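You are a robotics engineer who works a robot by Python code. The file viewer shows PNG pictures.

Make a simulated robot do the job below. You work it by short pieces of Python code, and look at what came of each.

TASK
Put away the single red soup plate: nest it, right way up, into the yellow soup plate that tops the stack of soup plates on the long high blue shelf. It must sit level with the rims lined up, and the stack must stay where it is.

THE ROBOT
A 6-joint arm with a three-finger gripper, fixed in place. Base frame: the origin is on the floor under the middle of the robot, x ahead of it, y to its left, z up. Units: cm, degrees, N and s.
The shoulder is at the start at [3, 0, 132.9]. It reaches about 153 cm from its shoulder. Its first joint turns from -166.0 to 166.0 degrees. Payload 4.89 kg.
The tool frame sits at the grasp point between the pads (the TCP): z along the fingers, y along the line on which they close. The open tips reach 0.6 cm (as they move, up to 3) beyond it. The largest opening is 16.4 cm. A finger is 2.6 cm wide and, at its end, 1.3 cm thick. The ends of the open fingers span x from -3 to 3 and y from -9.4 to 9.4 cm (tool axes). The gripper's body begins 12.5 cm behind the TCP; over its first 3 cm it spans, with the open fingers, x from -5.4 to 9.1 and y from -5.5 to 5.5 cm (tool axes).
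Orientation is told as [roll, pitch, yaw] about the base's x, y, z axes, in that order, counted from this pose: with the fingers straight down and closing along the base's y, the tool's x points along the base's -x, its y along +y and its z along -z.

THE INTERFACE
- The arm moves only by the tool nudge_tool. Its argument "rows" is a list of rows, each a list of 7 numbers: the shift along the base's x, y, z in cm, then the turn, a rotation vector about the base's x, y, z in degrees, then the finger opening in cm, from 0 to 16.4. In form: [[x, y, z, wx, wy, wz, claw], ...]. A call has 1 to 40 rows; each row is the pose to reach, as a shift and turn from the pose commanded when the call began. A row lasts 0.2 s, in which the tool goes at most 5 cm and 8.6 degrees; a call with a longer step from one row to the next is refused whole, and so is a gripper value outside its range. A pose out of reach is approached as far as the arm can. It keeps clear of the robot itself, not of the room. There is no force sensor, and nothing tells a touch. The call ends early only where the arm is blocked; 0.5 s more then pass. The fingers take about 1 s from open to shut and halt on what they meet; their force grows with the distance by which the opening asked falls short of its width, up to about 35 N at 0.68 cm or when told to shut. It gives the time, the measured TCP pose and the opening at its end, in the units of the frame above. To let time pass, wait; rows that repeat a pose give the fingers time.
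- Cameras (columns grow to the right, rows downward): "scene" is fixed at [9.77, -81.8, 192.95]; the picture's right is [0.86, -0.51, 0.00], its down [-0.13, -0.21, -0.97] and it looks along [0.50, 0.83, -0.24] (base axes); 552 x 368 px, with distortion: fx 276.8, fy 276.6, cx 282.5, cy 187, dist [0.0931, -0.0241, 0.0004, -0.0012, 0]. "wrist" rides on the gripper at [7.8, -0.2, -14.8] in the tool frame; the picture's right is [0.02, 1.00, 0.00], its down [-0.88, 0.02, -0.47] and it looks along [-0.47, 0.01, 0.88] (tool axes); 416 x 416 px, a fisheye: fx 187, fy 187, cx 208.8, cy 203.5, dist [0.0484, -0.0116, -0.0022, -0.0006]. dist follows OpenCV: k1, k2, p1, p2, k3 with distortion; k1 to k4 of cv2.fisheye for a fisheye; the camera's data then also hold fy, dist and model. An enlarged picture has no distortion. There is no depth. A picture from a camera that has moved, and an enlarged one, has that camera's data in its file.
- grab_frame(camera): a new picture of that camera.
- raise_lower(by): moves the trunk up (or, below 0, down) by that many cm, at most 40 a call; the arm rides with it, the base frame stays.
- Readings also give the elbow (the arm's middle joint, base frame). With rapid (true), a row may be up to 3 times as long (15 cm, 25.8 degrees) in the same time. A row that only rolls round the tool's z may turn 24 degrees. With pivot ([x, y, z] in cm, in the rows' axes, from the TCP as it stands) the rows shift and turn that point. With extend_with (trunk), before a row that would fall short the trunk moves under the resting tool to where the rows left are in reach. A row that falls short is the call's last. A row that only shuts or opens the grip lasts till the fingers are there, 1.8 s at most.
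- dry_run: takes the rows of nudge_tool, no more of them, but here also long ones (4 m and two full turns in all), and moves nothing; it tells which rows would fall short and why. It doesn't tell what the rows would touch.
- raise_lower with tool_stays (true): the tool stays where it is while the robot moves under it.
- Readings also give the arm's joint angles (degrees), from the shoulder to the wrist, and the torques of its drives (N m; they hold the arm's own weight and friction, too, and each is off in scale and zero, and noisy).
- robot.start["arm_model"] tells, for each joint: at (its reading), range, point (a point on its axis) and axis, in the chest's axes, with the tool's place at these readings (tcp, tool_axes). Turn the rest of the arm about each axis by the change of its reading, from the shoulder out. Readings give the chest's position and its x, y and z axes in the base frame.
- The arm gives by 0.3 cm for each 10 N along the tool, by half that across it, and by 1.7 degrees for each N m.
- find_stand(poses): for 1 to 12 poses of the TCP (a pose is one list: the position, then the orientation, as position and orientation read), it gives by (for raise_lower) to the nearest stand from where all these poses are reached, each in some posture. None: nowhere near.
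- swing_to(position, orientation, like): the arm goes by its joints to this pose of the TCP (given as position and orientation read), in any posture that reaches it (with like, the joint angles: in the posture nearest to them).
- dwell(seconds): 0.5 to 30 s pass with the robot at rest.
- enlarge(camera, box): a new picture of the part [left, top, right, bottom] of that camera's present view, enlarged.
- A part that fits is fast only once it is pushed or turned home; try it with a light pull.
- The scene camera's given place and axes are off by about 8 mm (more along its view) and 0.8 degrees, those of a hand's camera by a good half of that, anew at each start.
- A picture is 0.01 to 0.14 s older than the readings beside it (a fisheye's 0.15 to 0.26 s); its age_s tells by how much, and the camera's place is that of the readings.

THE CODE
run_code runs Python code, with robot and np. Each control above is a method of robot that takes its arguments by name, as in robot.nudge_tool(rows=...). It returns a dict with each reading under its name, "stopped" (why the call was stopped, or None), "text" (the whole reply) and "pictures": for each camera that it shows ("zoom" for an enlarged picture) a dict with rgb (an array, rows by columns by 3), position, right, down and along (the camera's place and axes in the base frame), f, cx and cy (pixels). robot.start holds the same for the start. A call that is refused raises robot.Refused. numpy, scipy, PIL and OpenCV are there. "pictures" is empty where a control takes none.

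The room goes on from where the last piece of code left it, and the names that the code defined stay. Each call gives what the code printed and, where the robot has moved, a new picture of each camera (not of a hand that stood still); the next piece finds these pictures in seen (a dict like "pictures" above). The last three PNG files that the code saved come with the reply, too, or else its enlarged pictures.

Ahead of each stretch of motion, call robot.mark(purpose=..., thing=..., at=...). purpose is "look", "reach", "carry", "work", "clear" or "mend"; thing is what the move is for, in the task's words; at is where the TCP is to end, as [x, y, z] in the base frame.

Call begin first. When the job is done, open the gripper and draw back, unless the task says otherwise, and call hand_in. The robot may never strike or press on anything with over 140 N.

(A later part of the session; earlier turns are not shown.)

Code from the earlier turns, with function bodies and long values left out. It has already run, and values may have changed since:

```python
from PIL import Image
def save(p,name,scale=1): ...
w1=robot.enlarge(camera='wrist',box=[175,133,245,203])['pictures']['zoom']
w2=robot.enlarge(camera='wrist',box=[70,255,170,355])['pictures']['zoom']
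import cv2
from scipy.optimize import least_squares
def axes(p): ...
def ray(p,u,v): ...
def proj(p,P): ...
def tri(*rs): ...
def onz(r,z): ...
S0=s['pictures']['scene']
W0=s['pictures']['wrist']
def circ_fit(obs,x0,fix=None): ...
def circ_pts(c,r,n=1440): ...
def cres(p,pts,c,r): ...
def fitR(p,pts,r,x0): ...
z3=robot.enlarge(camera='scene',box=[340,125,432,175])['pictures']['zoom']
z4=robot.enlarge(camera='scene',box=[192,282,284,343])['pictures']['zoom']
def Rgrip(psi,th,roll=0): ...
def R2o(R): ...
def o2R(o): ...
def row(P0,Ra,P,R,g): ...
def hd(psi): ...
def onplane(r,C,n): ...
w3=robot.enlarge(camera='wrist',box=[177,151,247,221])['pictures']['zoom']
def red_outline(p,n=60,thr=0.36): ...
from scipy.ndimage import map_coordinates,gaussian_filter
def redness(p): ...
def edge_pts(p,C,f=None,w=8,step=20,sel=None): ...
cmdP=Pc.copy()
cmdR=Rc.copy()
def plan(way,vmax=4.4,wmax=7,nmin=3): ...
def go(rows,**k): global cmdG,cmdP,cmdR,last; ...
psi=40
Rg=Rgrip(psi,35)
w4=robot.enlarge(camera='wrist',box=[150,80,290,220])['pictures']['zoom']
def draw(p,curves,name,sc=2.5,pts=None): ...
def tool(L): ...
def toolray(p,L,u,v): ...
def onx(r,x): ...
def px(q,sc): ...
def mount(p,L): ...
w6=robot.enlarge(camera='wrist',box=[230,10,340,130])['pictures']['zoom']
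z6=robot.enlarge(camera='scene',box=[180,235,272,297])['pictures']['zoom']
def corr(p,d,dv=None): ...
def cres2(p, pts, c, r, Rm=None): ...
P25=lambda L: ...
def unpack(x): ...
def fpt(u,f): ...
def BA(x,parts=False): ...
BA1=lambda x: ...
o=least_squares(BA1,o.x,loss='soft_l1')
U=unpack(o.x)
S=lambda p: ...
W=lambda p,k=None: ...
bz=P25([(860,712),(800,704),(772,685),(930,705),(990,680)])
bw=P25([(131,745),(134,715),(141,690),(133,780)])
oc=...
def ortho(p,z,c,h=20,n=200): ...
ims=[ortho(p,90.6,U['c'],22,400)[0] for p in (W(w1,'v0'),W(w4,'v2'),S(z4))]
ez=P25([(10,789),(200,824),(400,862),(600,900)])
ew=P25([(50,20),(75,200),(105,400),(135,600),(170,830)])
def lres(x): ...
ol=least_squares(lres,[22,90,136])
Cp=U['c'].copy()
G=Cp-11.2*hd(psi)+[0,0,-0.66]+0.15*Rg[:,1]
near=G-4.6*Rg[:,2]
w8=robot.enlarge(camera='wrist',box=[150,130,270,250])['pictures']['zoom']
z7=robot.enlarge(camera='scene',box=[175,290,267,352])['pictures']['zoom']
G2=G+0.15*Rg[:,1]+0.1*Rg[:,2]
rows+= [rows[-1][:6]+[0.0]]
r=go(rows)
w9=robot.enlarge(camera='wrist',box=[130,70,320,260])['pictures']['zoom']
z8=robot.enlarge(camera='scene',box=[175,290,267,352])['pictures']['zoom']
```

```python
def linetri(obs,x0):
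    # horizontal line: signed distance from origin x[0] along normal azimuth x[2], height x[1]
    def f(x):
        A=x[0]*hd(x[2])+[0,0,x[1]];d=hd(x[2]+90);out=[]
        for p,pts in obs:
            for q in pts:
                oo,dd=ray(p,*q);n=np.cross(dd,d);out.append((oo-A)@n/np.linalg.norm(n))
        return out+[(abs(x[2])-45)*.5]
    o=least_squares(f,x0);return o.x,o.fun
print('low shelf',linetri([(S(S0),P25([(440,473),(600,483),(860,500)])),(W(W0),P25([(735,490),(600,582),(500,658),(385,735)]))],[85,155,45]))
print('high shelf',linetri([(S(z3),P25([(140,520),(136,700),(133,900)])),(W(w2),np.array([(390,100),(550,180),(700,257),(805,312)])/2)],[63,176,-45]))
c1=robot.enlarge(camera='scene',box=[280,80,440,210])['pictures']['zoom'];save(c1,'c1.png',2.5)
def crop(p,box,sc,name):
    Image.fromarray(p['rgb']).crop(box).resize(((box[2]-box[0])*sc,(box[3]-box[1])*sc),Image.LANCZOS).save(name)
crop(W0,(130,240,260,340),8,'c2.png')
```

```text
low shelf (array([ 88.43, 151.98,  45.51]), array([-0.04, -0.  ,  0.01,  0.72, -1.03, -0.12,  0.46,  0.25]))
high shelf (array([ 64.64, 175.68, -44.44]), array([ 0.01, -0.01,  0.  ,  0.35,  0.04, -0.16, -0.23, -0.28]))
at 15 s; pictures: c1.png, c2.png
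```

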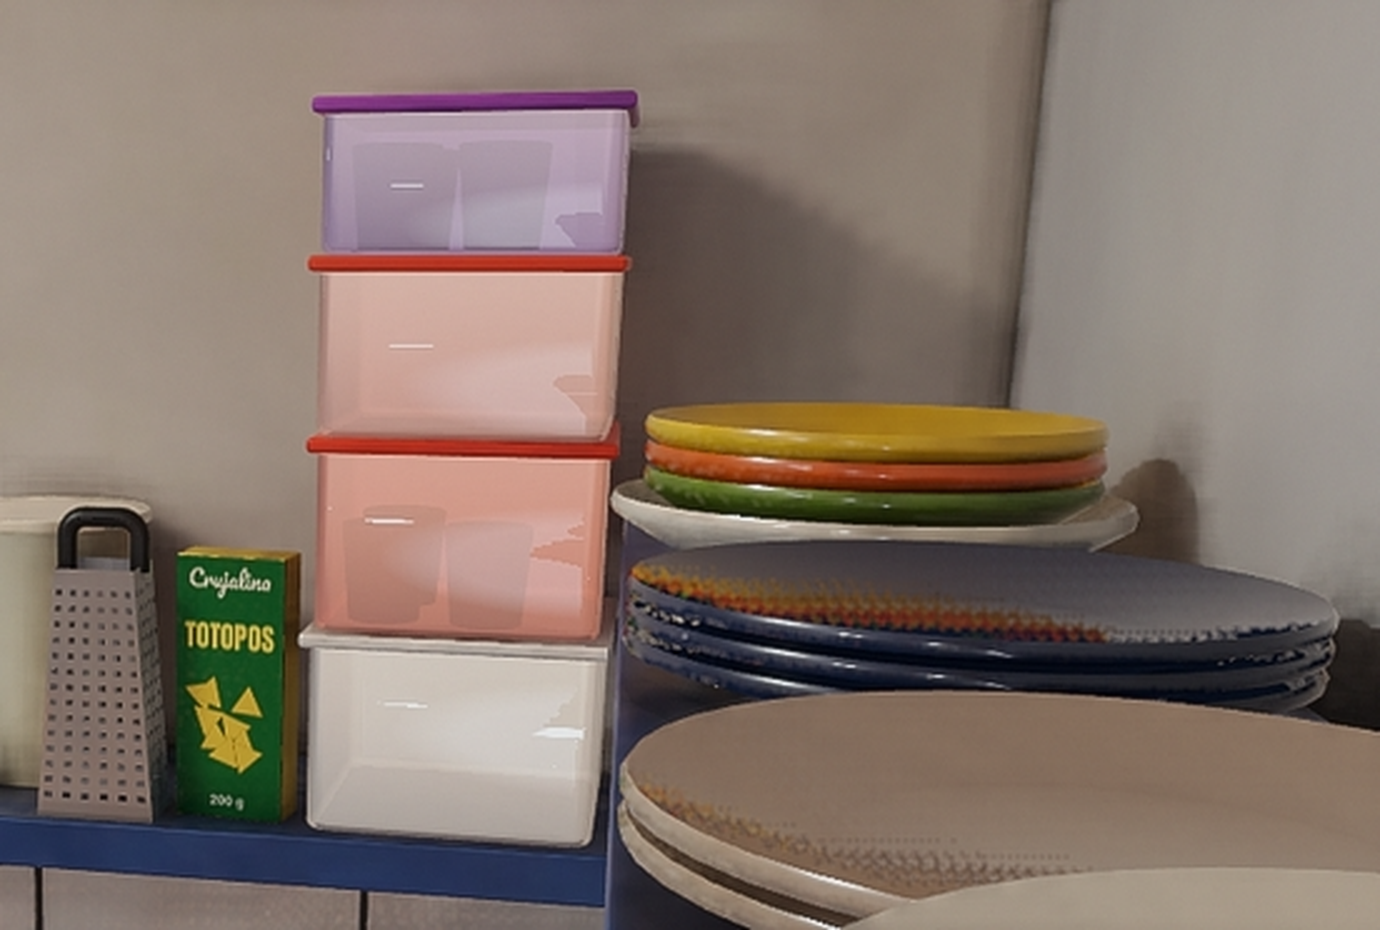

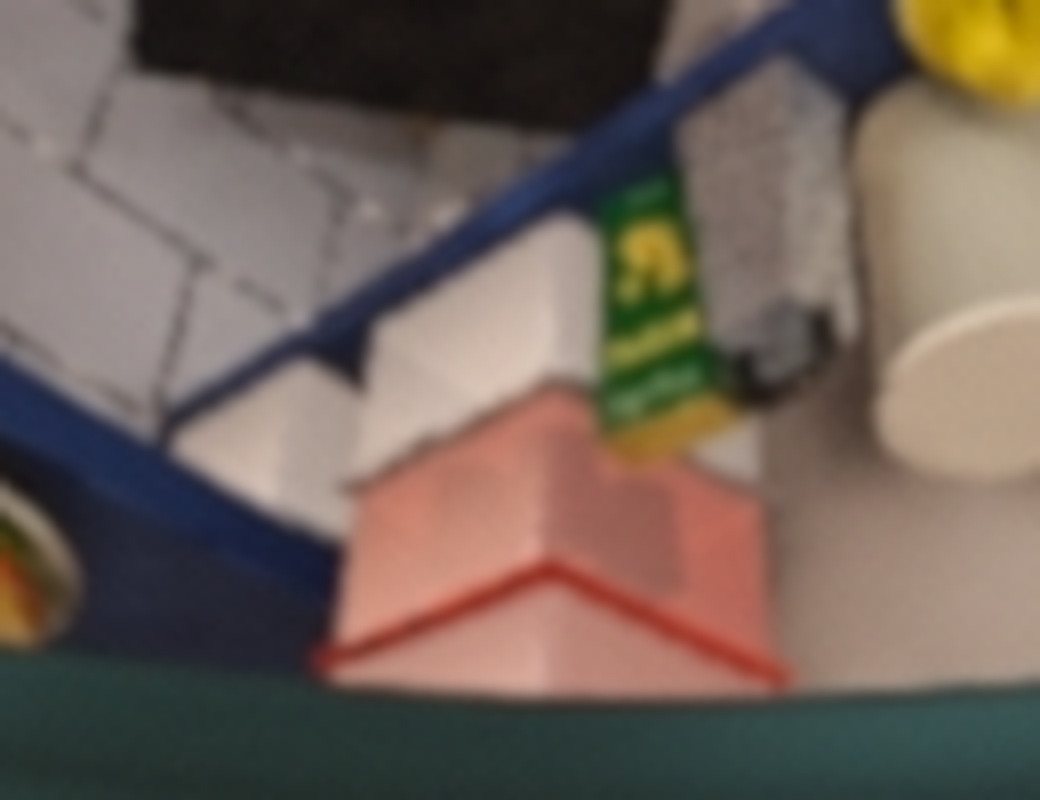

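```python
lift=cmdP+np.array([0,0,14.])
robot.mark(purpose='carry',thing='red soup plate',at=[float(v) for v in lift])
r=go(plan([(lift,Rg,0.)],vmax=2.6,nmin=7))
L5=r;W5=robot.grab_frame(camera='wrist')['pictures']['wrist']
w10=robot.enlarge(camera='wrist',box=[130,70,320,260])['pictures']['zoom']
z9=robot.enlarge(camera='scene',box=[175,268,267,330])['pictures']['zoom']
C5=Cp+[0,0,14]
draw(W(w10),[circ_pts(C5,U['R']),circ_pts(C5-[0,0,1.09],U['R'])],'w10.png');draw(S(z9),[circ_pts(C5,U['R'])],'z9.png')
```

```text
clock: 17.4
position: [47.3, 32.28, 108.42]
orientation: [54.9, -0.1, -50.1]
grip_width: 0.0
joint angles: [-33.2, -28.7, 0.0, 116.4, 9.4, 35.6, 78.4]
joint torques: [0.38, -3.35, -0.02, -27.53, 0.04, -2.34, -0.23]
elbow: [-20.67, -15.82, 149.85]
joints allow a turn about the tool's z of: [90.0, -250.0]
trunk travel left (down, up): [-2.6, 36.4]
chest position: [0.03, 0.05, 97.96]
chest axes: [[1.0, 0.0, 0.0], [0.0, 1.0, 0.0], [0.0, 0.0, 1.0]]
cmd [ 47.22  32.25 108.64] [ 55.   0. -50.] stopped None
at 17 s; pictures: scene, wrist, w10.png, z9.png
```

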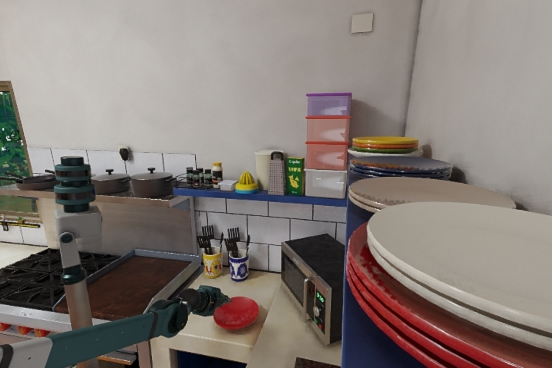

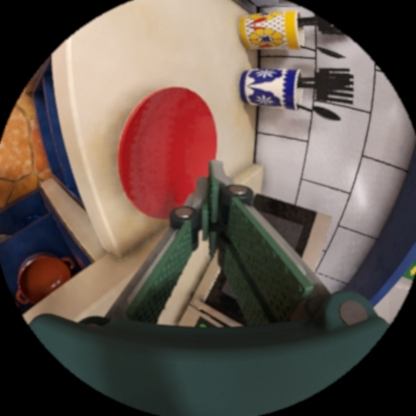

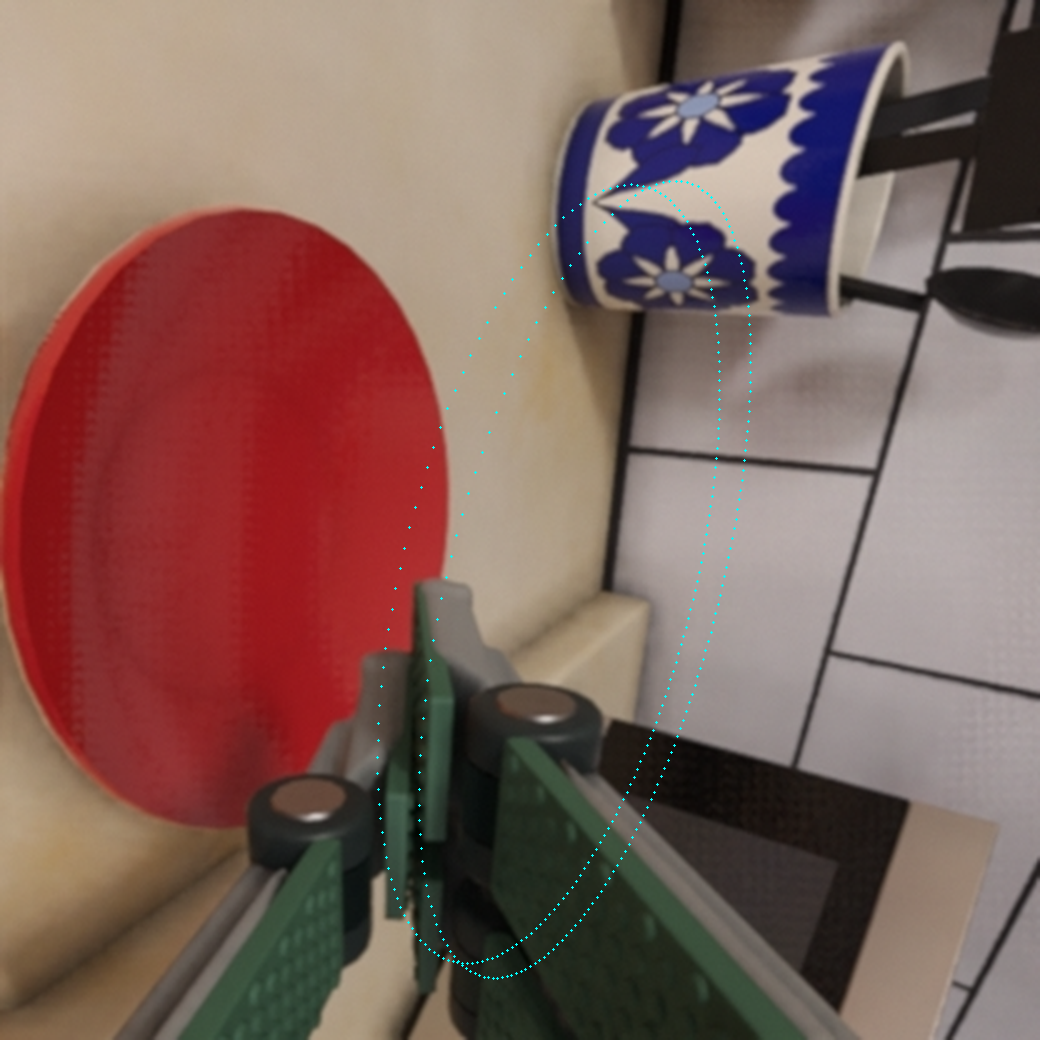

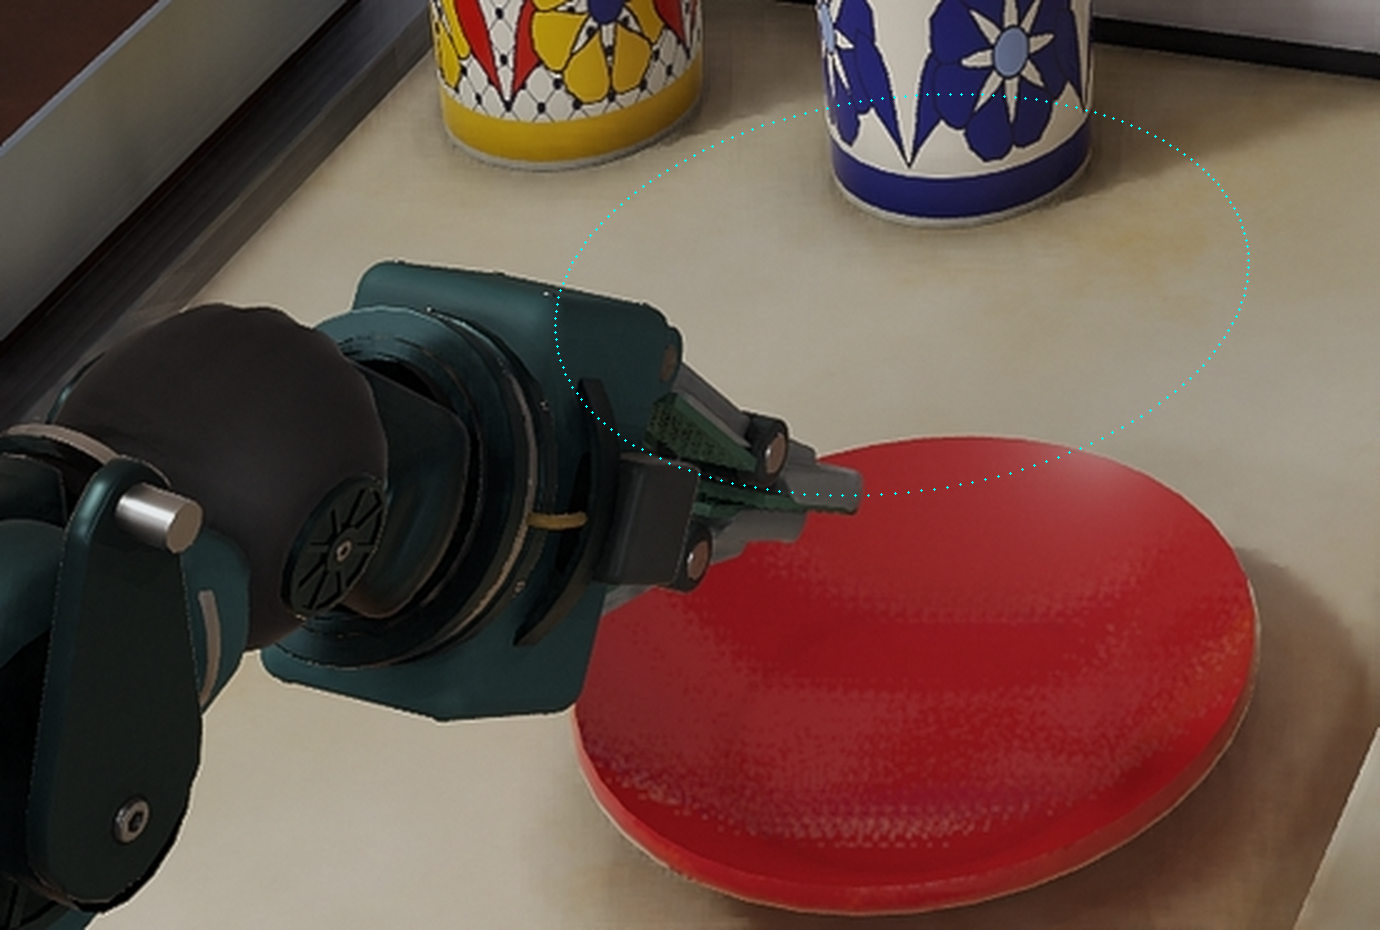

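```python
w11=robot.enlarge(camera='wrist',box=[105,75,245,225])['pictures']['zoom']
draw(W(w11),[circ_pts(Cp,U['R'])],'w11.png')
def stretch(p,name,lo=1,hi=99,sc=2.5):
    im=p['rgb'].astype(float);g=gaussian_filter(im[...,0],1.2);g=g-gaussian_filter(g,8)
    Image.fromarray(np.clip(128+g*22,0,255).astype(np.uint8)).resize((int(g.shape[1]*sc),int(g.shape[0]*sc)),Image.LANCZOS).save(name)
stretch(w11,'s11.png');stretch(w3,'s3.png')
```

```text
at 17 s; pictures: w11.png, s11.png, s3.png
```

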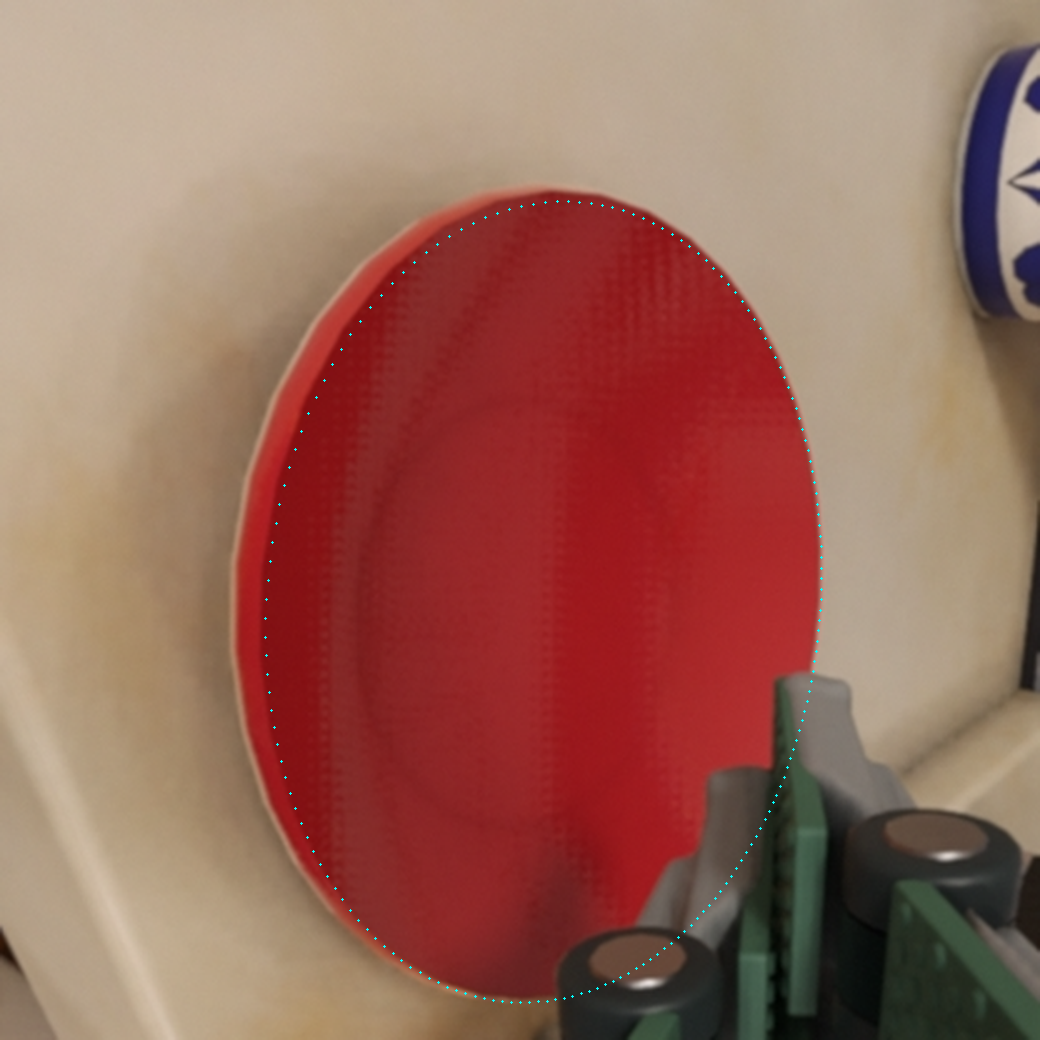

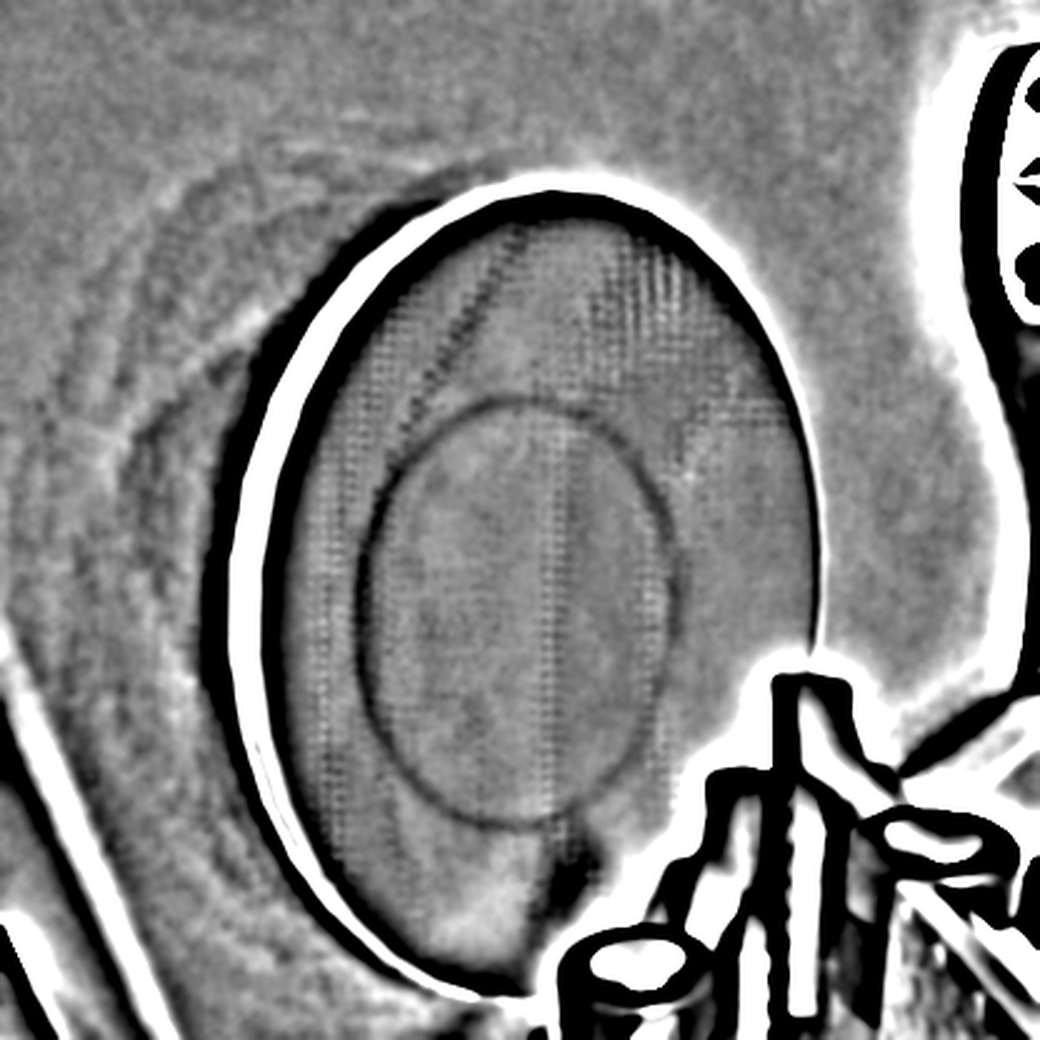

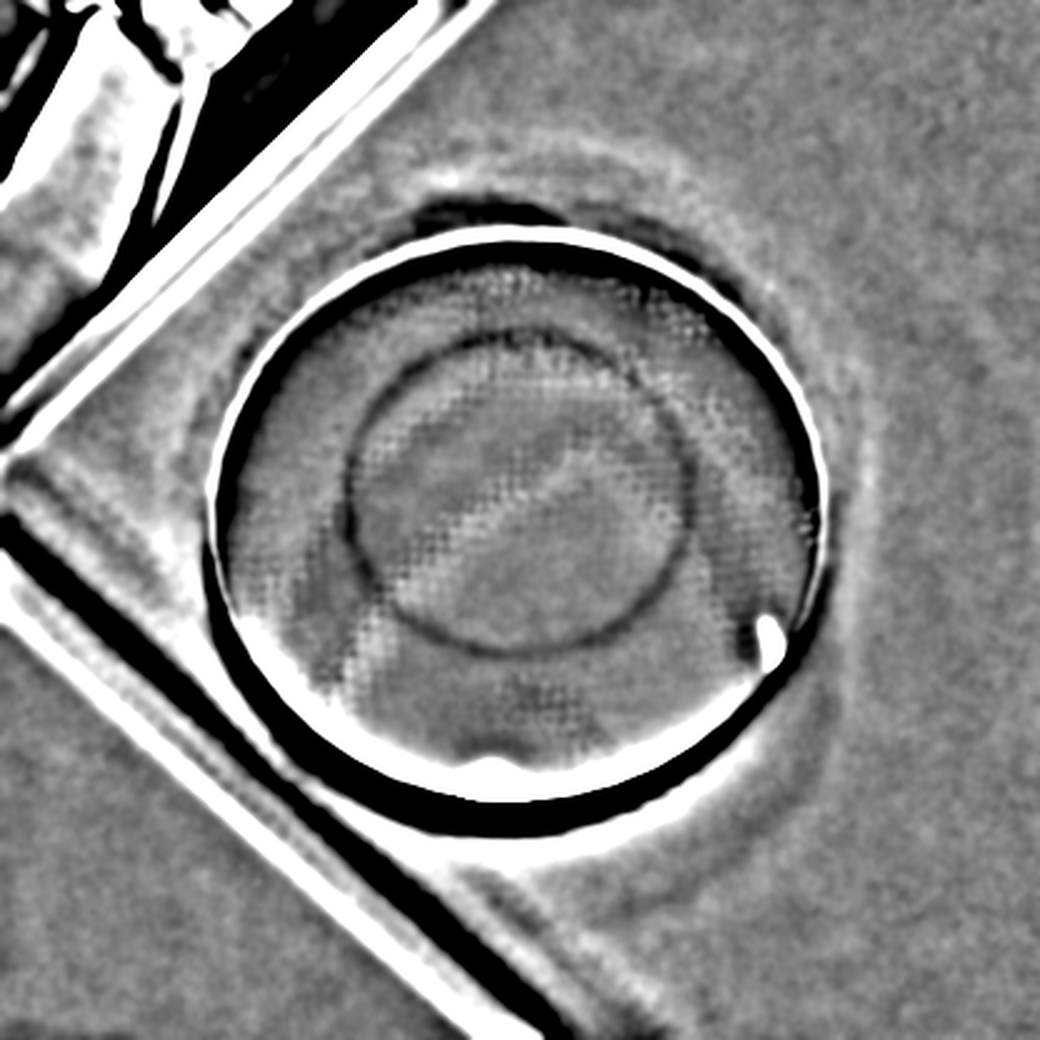

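```python
t11=P25([(555,190),(640,207),(720,262),(780,355),(815,480),(822,580),(262,620),(268,520),(295,410),(345,322),(420,242),(275,760),(320,880),(400,965),(500,1000)])
z9t=P25([(960,436),(860,447),(1080,450),(1180,497),(1245,580),(640,808),(740,867),(850,886),(980,876),(1100,835),(1200,760)])
f=lambda x:np.r_[cres2(W(w11),t11,x[:3],U['R']),cres2(S(z9),z9t,x[:3],U['R'])]
o=least_squares(f,Cp,loss='soft_l1');print(o.x,o.fun)
o=least_squares(lambda x:cres2(W(w11),t11,x[:3],U['R']),Cp);print('wrist only',o.x,o.fun);cw=o.x
o=least_squares(lambda x:cres2(S(z9),z9t,[*x,Cp[2]],U['R']),Cp[:2]);print('scene only',o.x,o.fun)
ring=P25([(520,400),(440,420),(385,490),(360,610),(380,730),(440,802),(510,827),(600,790),(660,690),(678,590),(655,490),(590,417)])
o=least_squares(lambda x:cres2(W(w11),ring,[cw[0],cw[1],x[0]],x[1]),[92,6.3]);print('ring',o.x,cw[2]-o.x[0],o.fun)
ring3=P25([(520,335),(400,380),(348,500),(400,615),(510,655),(640,610),(690,495),(635,378)])
o=least_squares(lambda x:cres2(W(w3,'v1'),ring3,[Cp[0],Cp[1],x[0]],x[1]),[92,6.3]);print('ring',o.x,Cp[2]-o.x[0],o.fun)
# counter front: lower edge of the front face and the highlight
ew2=P25([(3,640),(60,790),(110,900),(170,1035)])
for q in ew2: X=onz(ray(W(w11),*q),90.3);print(X@hd(45.1))
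```

```text
[55.41 39.3  95.05] [ 1.51  2.08  3.23  2.68  1.69  1.69 -2.43 -1.06  0.84 -0.07  0.16 -0.82  1.4   1.29  0.47 -0.69 -0.77 -0.48 -0.56  0.4  -3.01  0.27  1.62  3.18  4.32  4.05]
wrist only [55.27 39.25 95.36] [-0.23 -0.22  0.78  0.34 -0.45 -0.32 -1.74 -0.38  1.37  0.12 -0.29 -0.33  1.44  0.65 -0.92]
scene only [55.53 38.91] [ 0.55  0.98 -0.05 -1.34 -2.21 -2.32 -0.52 -0.06  0.75  1.28  0.5 ]
ring [91.89  6.71] 3.4727048824576627 [-0.18  3.2   1.85 -1.28 -1.26 -3.06 -2.44 -1.46 -1.07  1.51  2.25  1.19]
ring [91.62  6.76] 3.497218598192788 [ 0.23 -0.43 -1.49 -0.09 -0.62  1.08  0.89  0.43]
52.81114819332891
52.65835503690092
52.700136683013405
52.72885882776404
at 17 s; pictures: none, as the robot has not moved
```

```python
Cp2=np.array([55.4,39.15,95.13])
Gs=Cp2-11.2*hd(psi)+[0,0,-0.66]+0.25*Rg[:,1]
drag=-9.05*hd(psi)
rowsA=plan([(Gs-7.5*Rg[:,2],Rg,1.9),(Gs-4*Rg[:,2],Rg,1.9),(Gs,Rg,1.9)],vmax=1.7)
deep=Cp2+drag-9.03*hd(psi)+[0,0,-2.15]
chk=[row(cmdP,cmdR,P,Rg,1.9) for P in (Gs-7.5*Rg[:,2],Gs,Gs+drag,deep,deep+[0,0,3])]
d=robot.dry_run(rows=chk)['text'];print(d,len(rowsA),Gs,deep,(Cp2+drag)@hd(45.1))
if d.startswith('every'):
    robot.mark(purpose='mend',thing='red soup plate',at=[float(v) for v in Gs])
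    r=go(rowsA+[rowsA[-1][:6]+[0.0]])
    print(r['grip_width'])
    if not r['stopped'] and 0.5<r['grip_width']<1.3:
        robot.mark(purpose='mend',thing='red soup plate',at=[float(v) for v in Gs+drag])
        r=go(plan([(Gs+drag+[0,0,-0.1],Rg,0.)],vmax=1.3,nmin=8))
    L6=r
    w12=robot.enlarge(camera='wrist',box=[130,70,320,260])['pictures']['zoom']
    z10=robot.enlarge(camera='scene',box=[170,300,262,362])['pictures']['zoom']
    draw(W(w12),[circ_pts(Cp2+drag,U['R']),circ_pts(Cp2+drag-[0,0,1.09],U['R'])],'w12.png');draw(S(z10),[circ_pts(Cp2+drag,U['R'])],'z10.png')
```

```text
every row is in reach 18 [46.93 32.04 94.67] [41.55 27.53 92.98] 57.82261802054676
clock: 21.9
position: [46.91, 32.22, 94.63]
orientation: [54.5, 0.0, -50.1]
grip_width: 0.84
joint angles: [-33.3, -11.5, 0.0, 143.9, 9.1, 36.1, 78.9]
joint torques: [-0.61, -9.92, 0.16, -19.81, -0.14, -2.66, -0.3]
elbow: [-6.98, -6.24, 156.02]
joints allow a turn about the tool's z of: [90.0, -250.0]
trunk travel left (down, up): [-2.6, 36.4]
chest position: [0.03, 0.05, 97.96]
chest axes: [[1.0, 0.0, 0.0], [0.0, 1.0, 0.0], [0.0, 0.0, 1.0]]
cmd [46.93 32.04 94.67] [ 55.   0. -50.] stopped None
0.84
clock: 24.2
position: [40.13, 26.34, 94.49]
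orientation: [54.8, 0.1, -50.2]
grip_width: 0.84
joint angles: [-30.2, -26.7, 0.0, 135.8, 13.3, 36.4, 73.7]
joint torques: [0.08, -1.17, 0.03, -21.66, -0.02, -2.18, -0.28]
elbow: [-19.99, -13.42, 150.9]
joints allow a turn about the tool's z of: [100.0, -240.0]
trunk travel left (down, up): [-2.6, 36.4]
chest position: [0.03, 0.05, 97.96]
chest axes: [[1.0, 0.0, 0.0], [0.0, 1.0, 0.0], [0.0, 0.0, 1.0]]
cmd [40.   26.23 94.57] [ 55.   0. -50.] stopped None
at 24 s; pictures: scene, wrist, w12.png, z10.png
```

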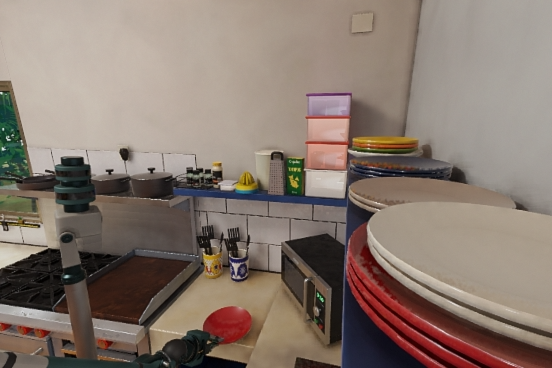

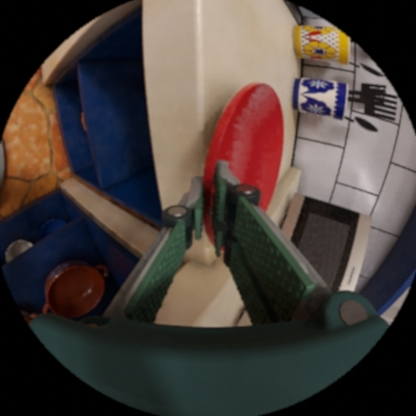

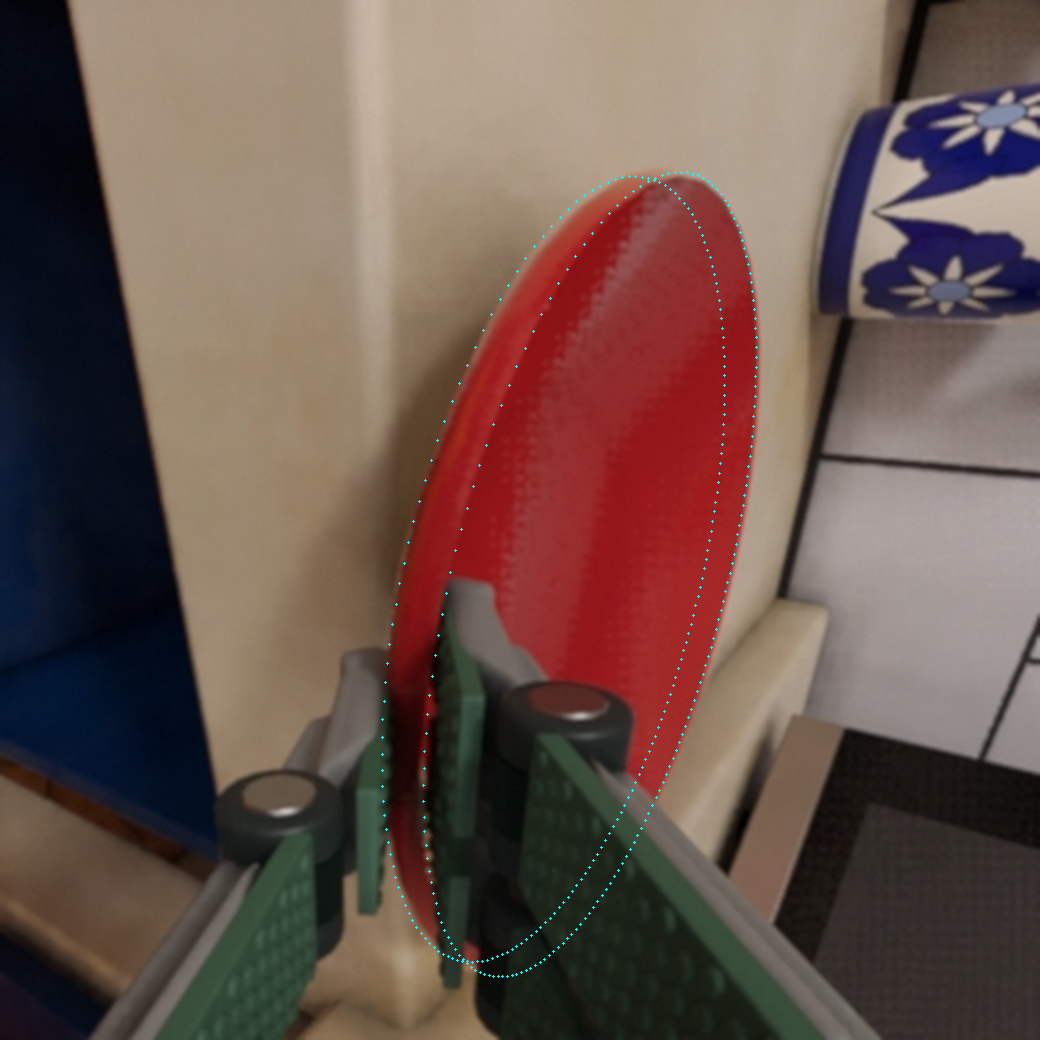

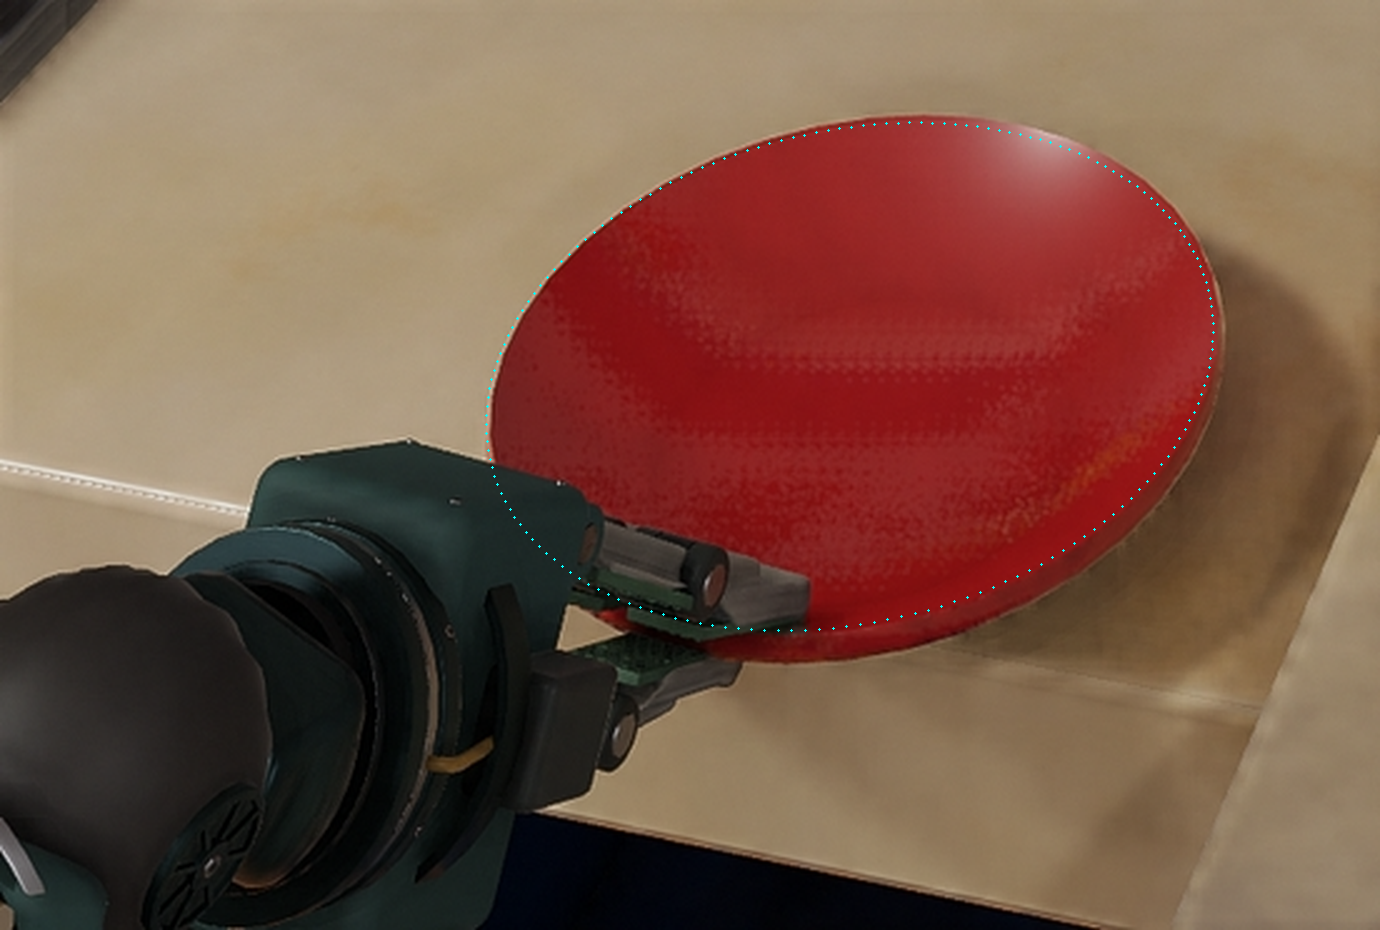

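```python
deep2=deep+0.1*Rg[:,2]+[0,0,0.08]
robot.mark(purpose='mend',thing='red soup plate',at=[float(v) for v in deep2])
cmdG=2.1
rows=[[0,0,0,0,0,0,2.1]]+plan([(deep2,Rg,2.1)],vmax=0.7,nmin=5)
rows+=[rows[-1][:6]+[0.0]]
r=go(rows);L7=r
w13=robot.enlarge(camera='wrist',box=[130,70,320,260])['pictures']['zoom']
z11=robot.enlarge(camera='scene',box=[170,300,262,362])['pictures']['zoom']
draw(W(w13),[circ_pts(Cp2+drag,U['R']),circ_pts(Cp2+drag-[0,0,1.09],U['R'])],'w13.png');draw(S(z11),[circ_pts(Cp2+drag,U['R'])],'z11.png')
```

```text
clock: 27.2
position: [41.71, 27.7, 92.97]
orientation: [55.4, 0.3, -50.3]
grip_width: 1.07
joint angles: [-31.0, -18.6, 0.0, 144.0, 12.8, 35.6, 74.9]
joint torques: [-0.04, -5.37, 0.06, -18.48, 0.25, -1.18, -0.54]
elbow: [-13.31, -9.57, 154.01]
joints allow a turn about the tool's z of: [100.0, -240.0]
trunk travel left (down, up): [-2.6, 36.4]
chest position: [0.03, 0.05, 97.96]
chest axes: [[1.0, 0.0, 0.0], [0.0, 1.0, 0.0], [0.0, 0.0, 1.0]]
cmd [41.61 27.58 93.  ] [ 55.   0. -50.] stopped None
at 27 s; pictures: scene, wrist, w13.png, z11.png
```

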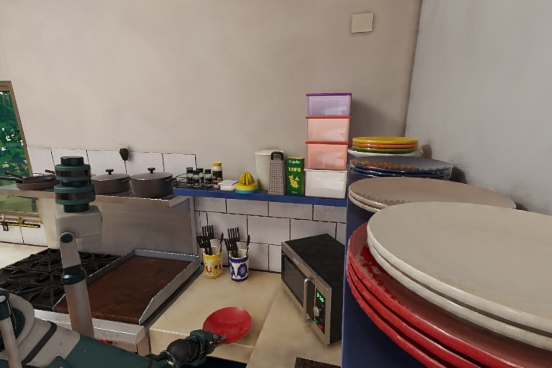

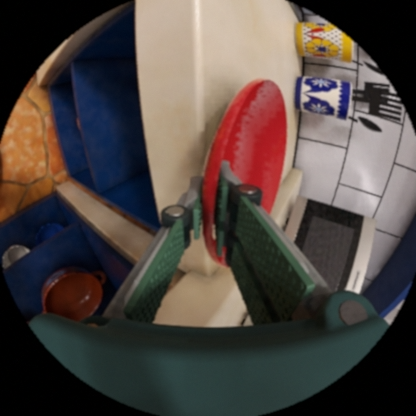

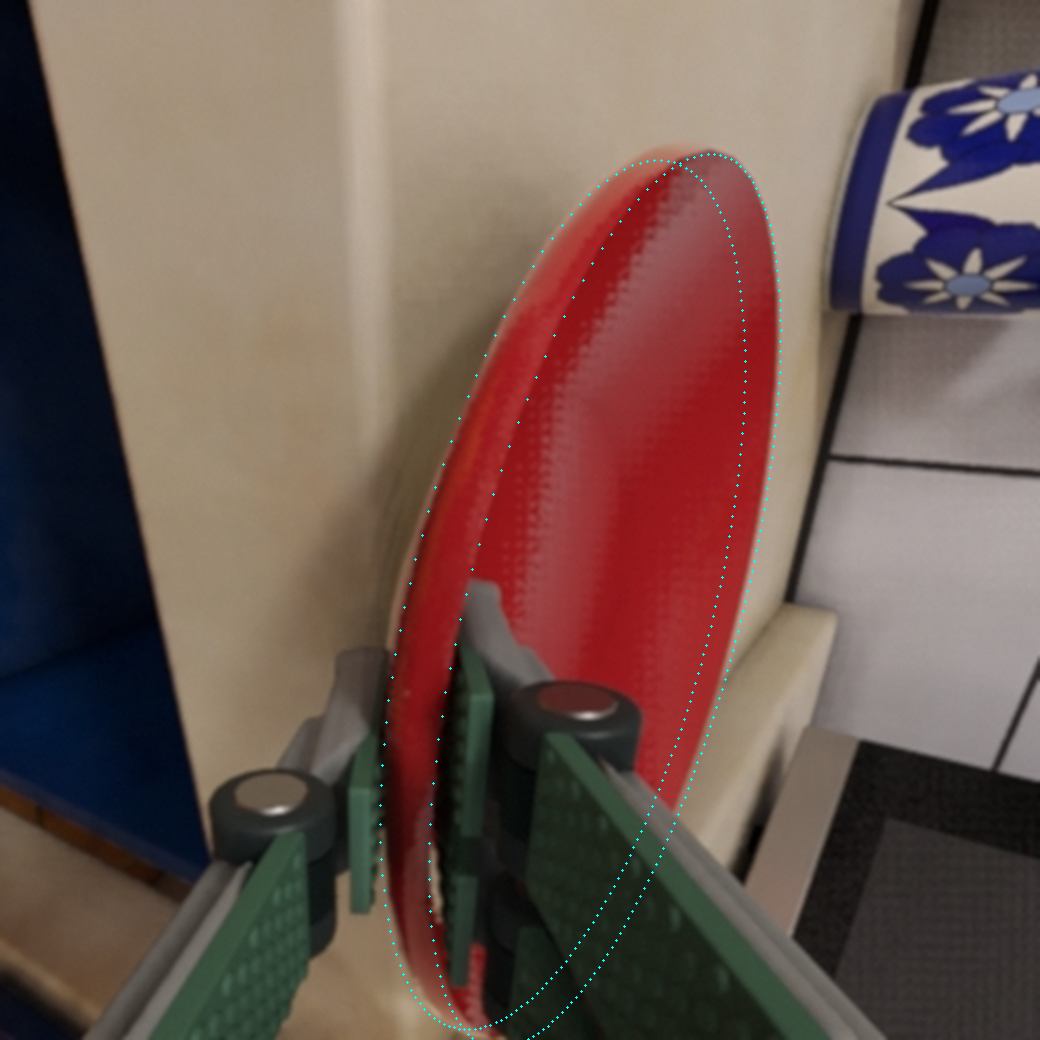

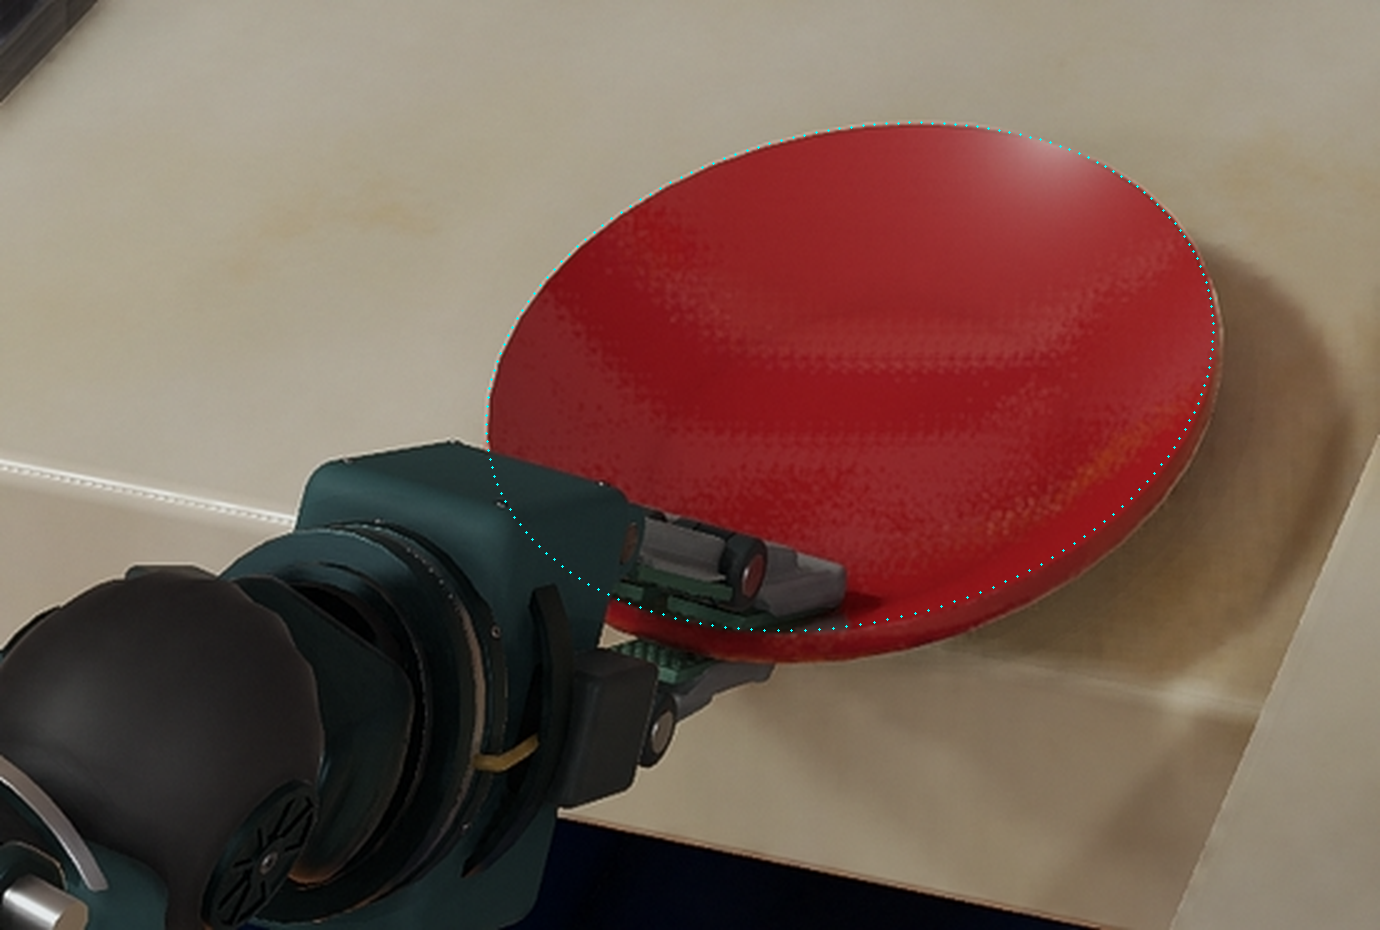

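```python
Rl=Rgrip(psi,32)
lift=cmdP+np.array([0,0,3.])
robot.mark(purpose='carry',thing='red soup plate',at=[float(v) for v in lift])
r=go(plan([(lift,Rl,0.)],vmax=0.7,nmin=6));L8=r
w14=robot.enlarge(camera='wrist',box=[130,70,320,260])['pictures']['zoom']
z12=robot.enlarge(camera='scene',box=[170,295,262,357])['pictures']['zoom']
def tcirc(c,r,Rm): t=np.linspace(0,2*np.pi,1440);return np.array(c)+np.c_[r*np.cos(t),r*np.sin(t),0*t]@Rm.T
Cl=Cp2+drag+[0,0,3]
draw(W(w14),[circ_pts(Cl,U['R']),circ_pts(Cl-[0,0,1.09],U['R'])],'w14.png');draw(S(z12),[circ_pts(Cl,U['R'])],'z12.png')
```

```text
clock: 29.1
position: [41.68, 27.57, 95.86]
orientation: [57.8, -0.1, -49.9]
grip_width: 1.07
joint angles: [-30.5, -24.5, 0.0, 137.2, 14.7, 33.5, 72.5]
joint torques: [-0.8, 0.75, -0.04, -25.2, 0.43, -4.18, -0.26]
elbow: [-18.26, -12.64, 151.73]
joints allow a turn about the tool's z of: [100.0, -240.0]
trunk travel left (down, up): [-2.6, 36.4]
chest position: [0.04, 0.06, 97.96]
chest axes: [[1.0, 0.0, -0.0001], [0.0, 1.0, -0.0001], [0.0001, 0.0001, 1.0]]
cmd [41.61 27.58 96.  ] [ 58.   0. -50.] stopped None
at 29 s; pictures: scene, wrist, w14.png, z12.png
```

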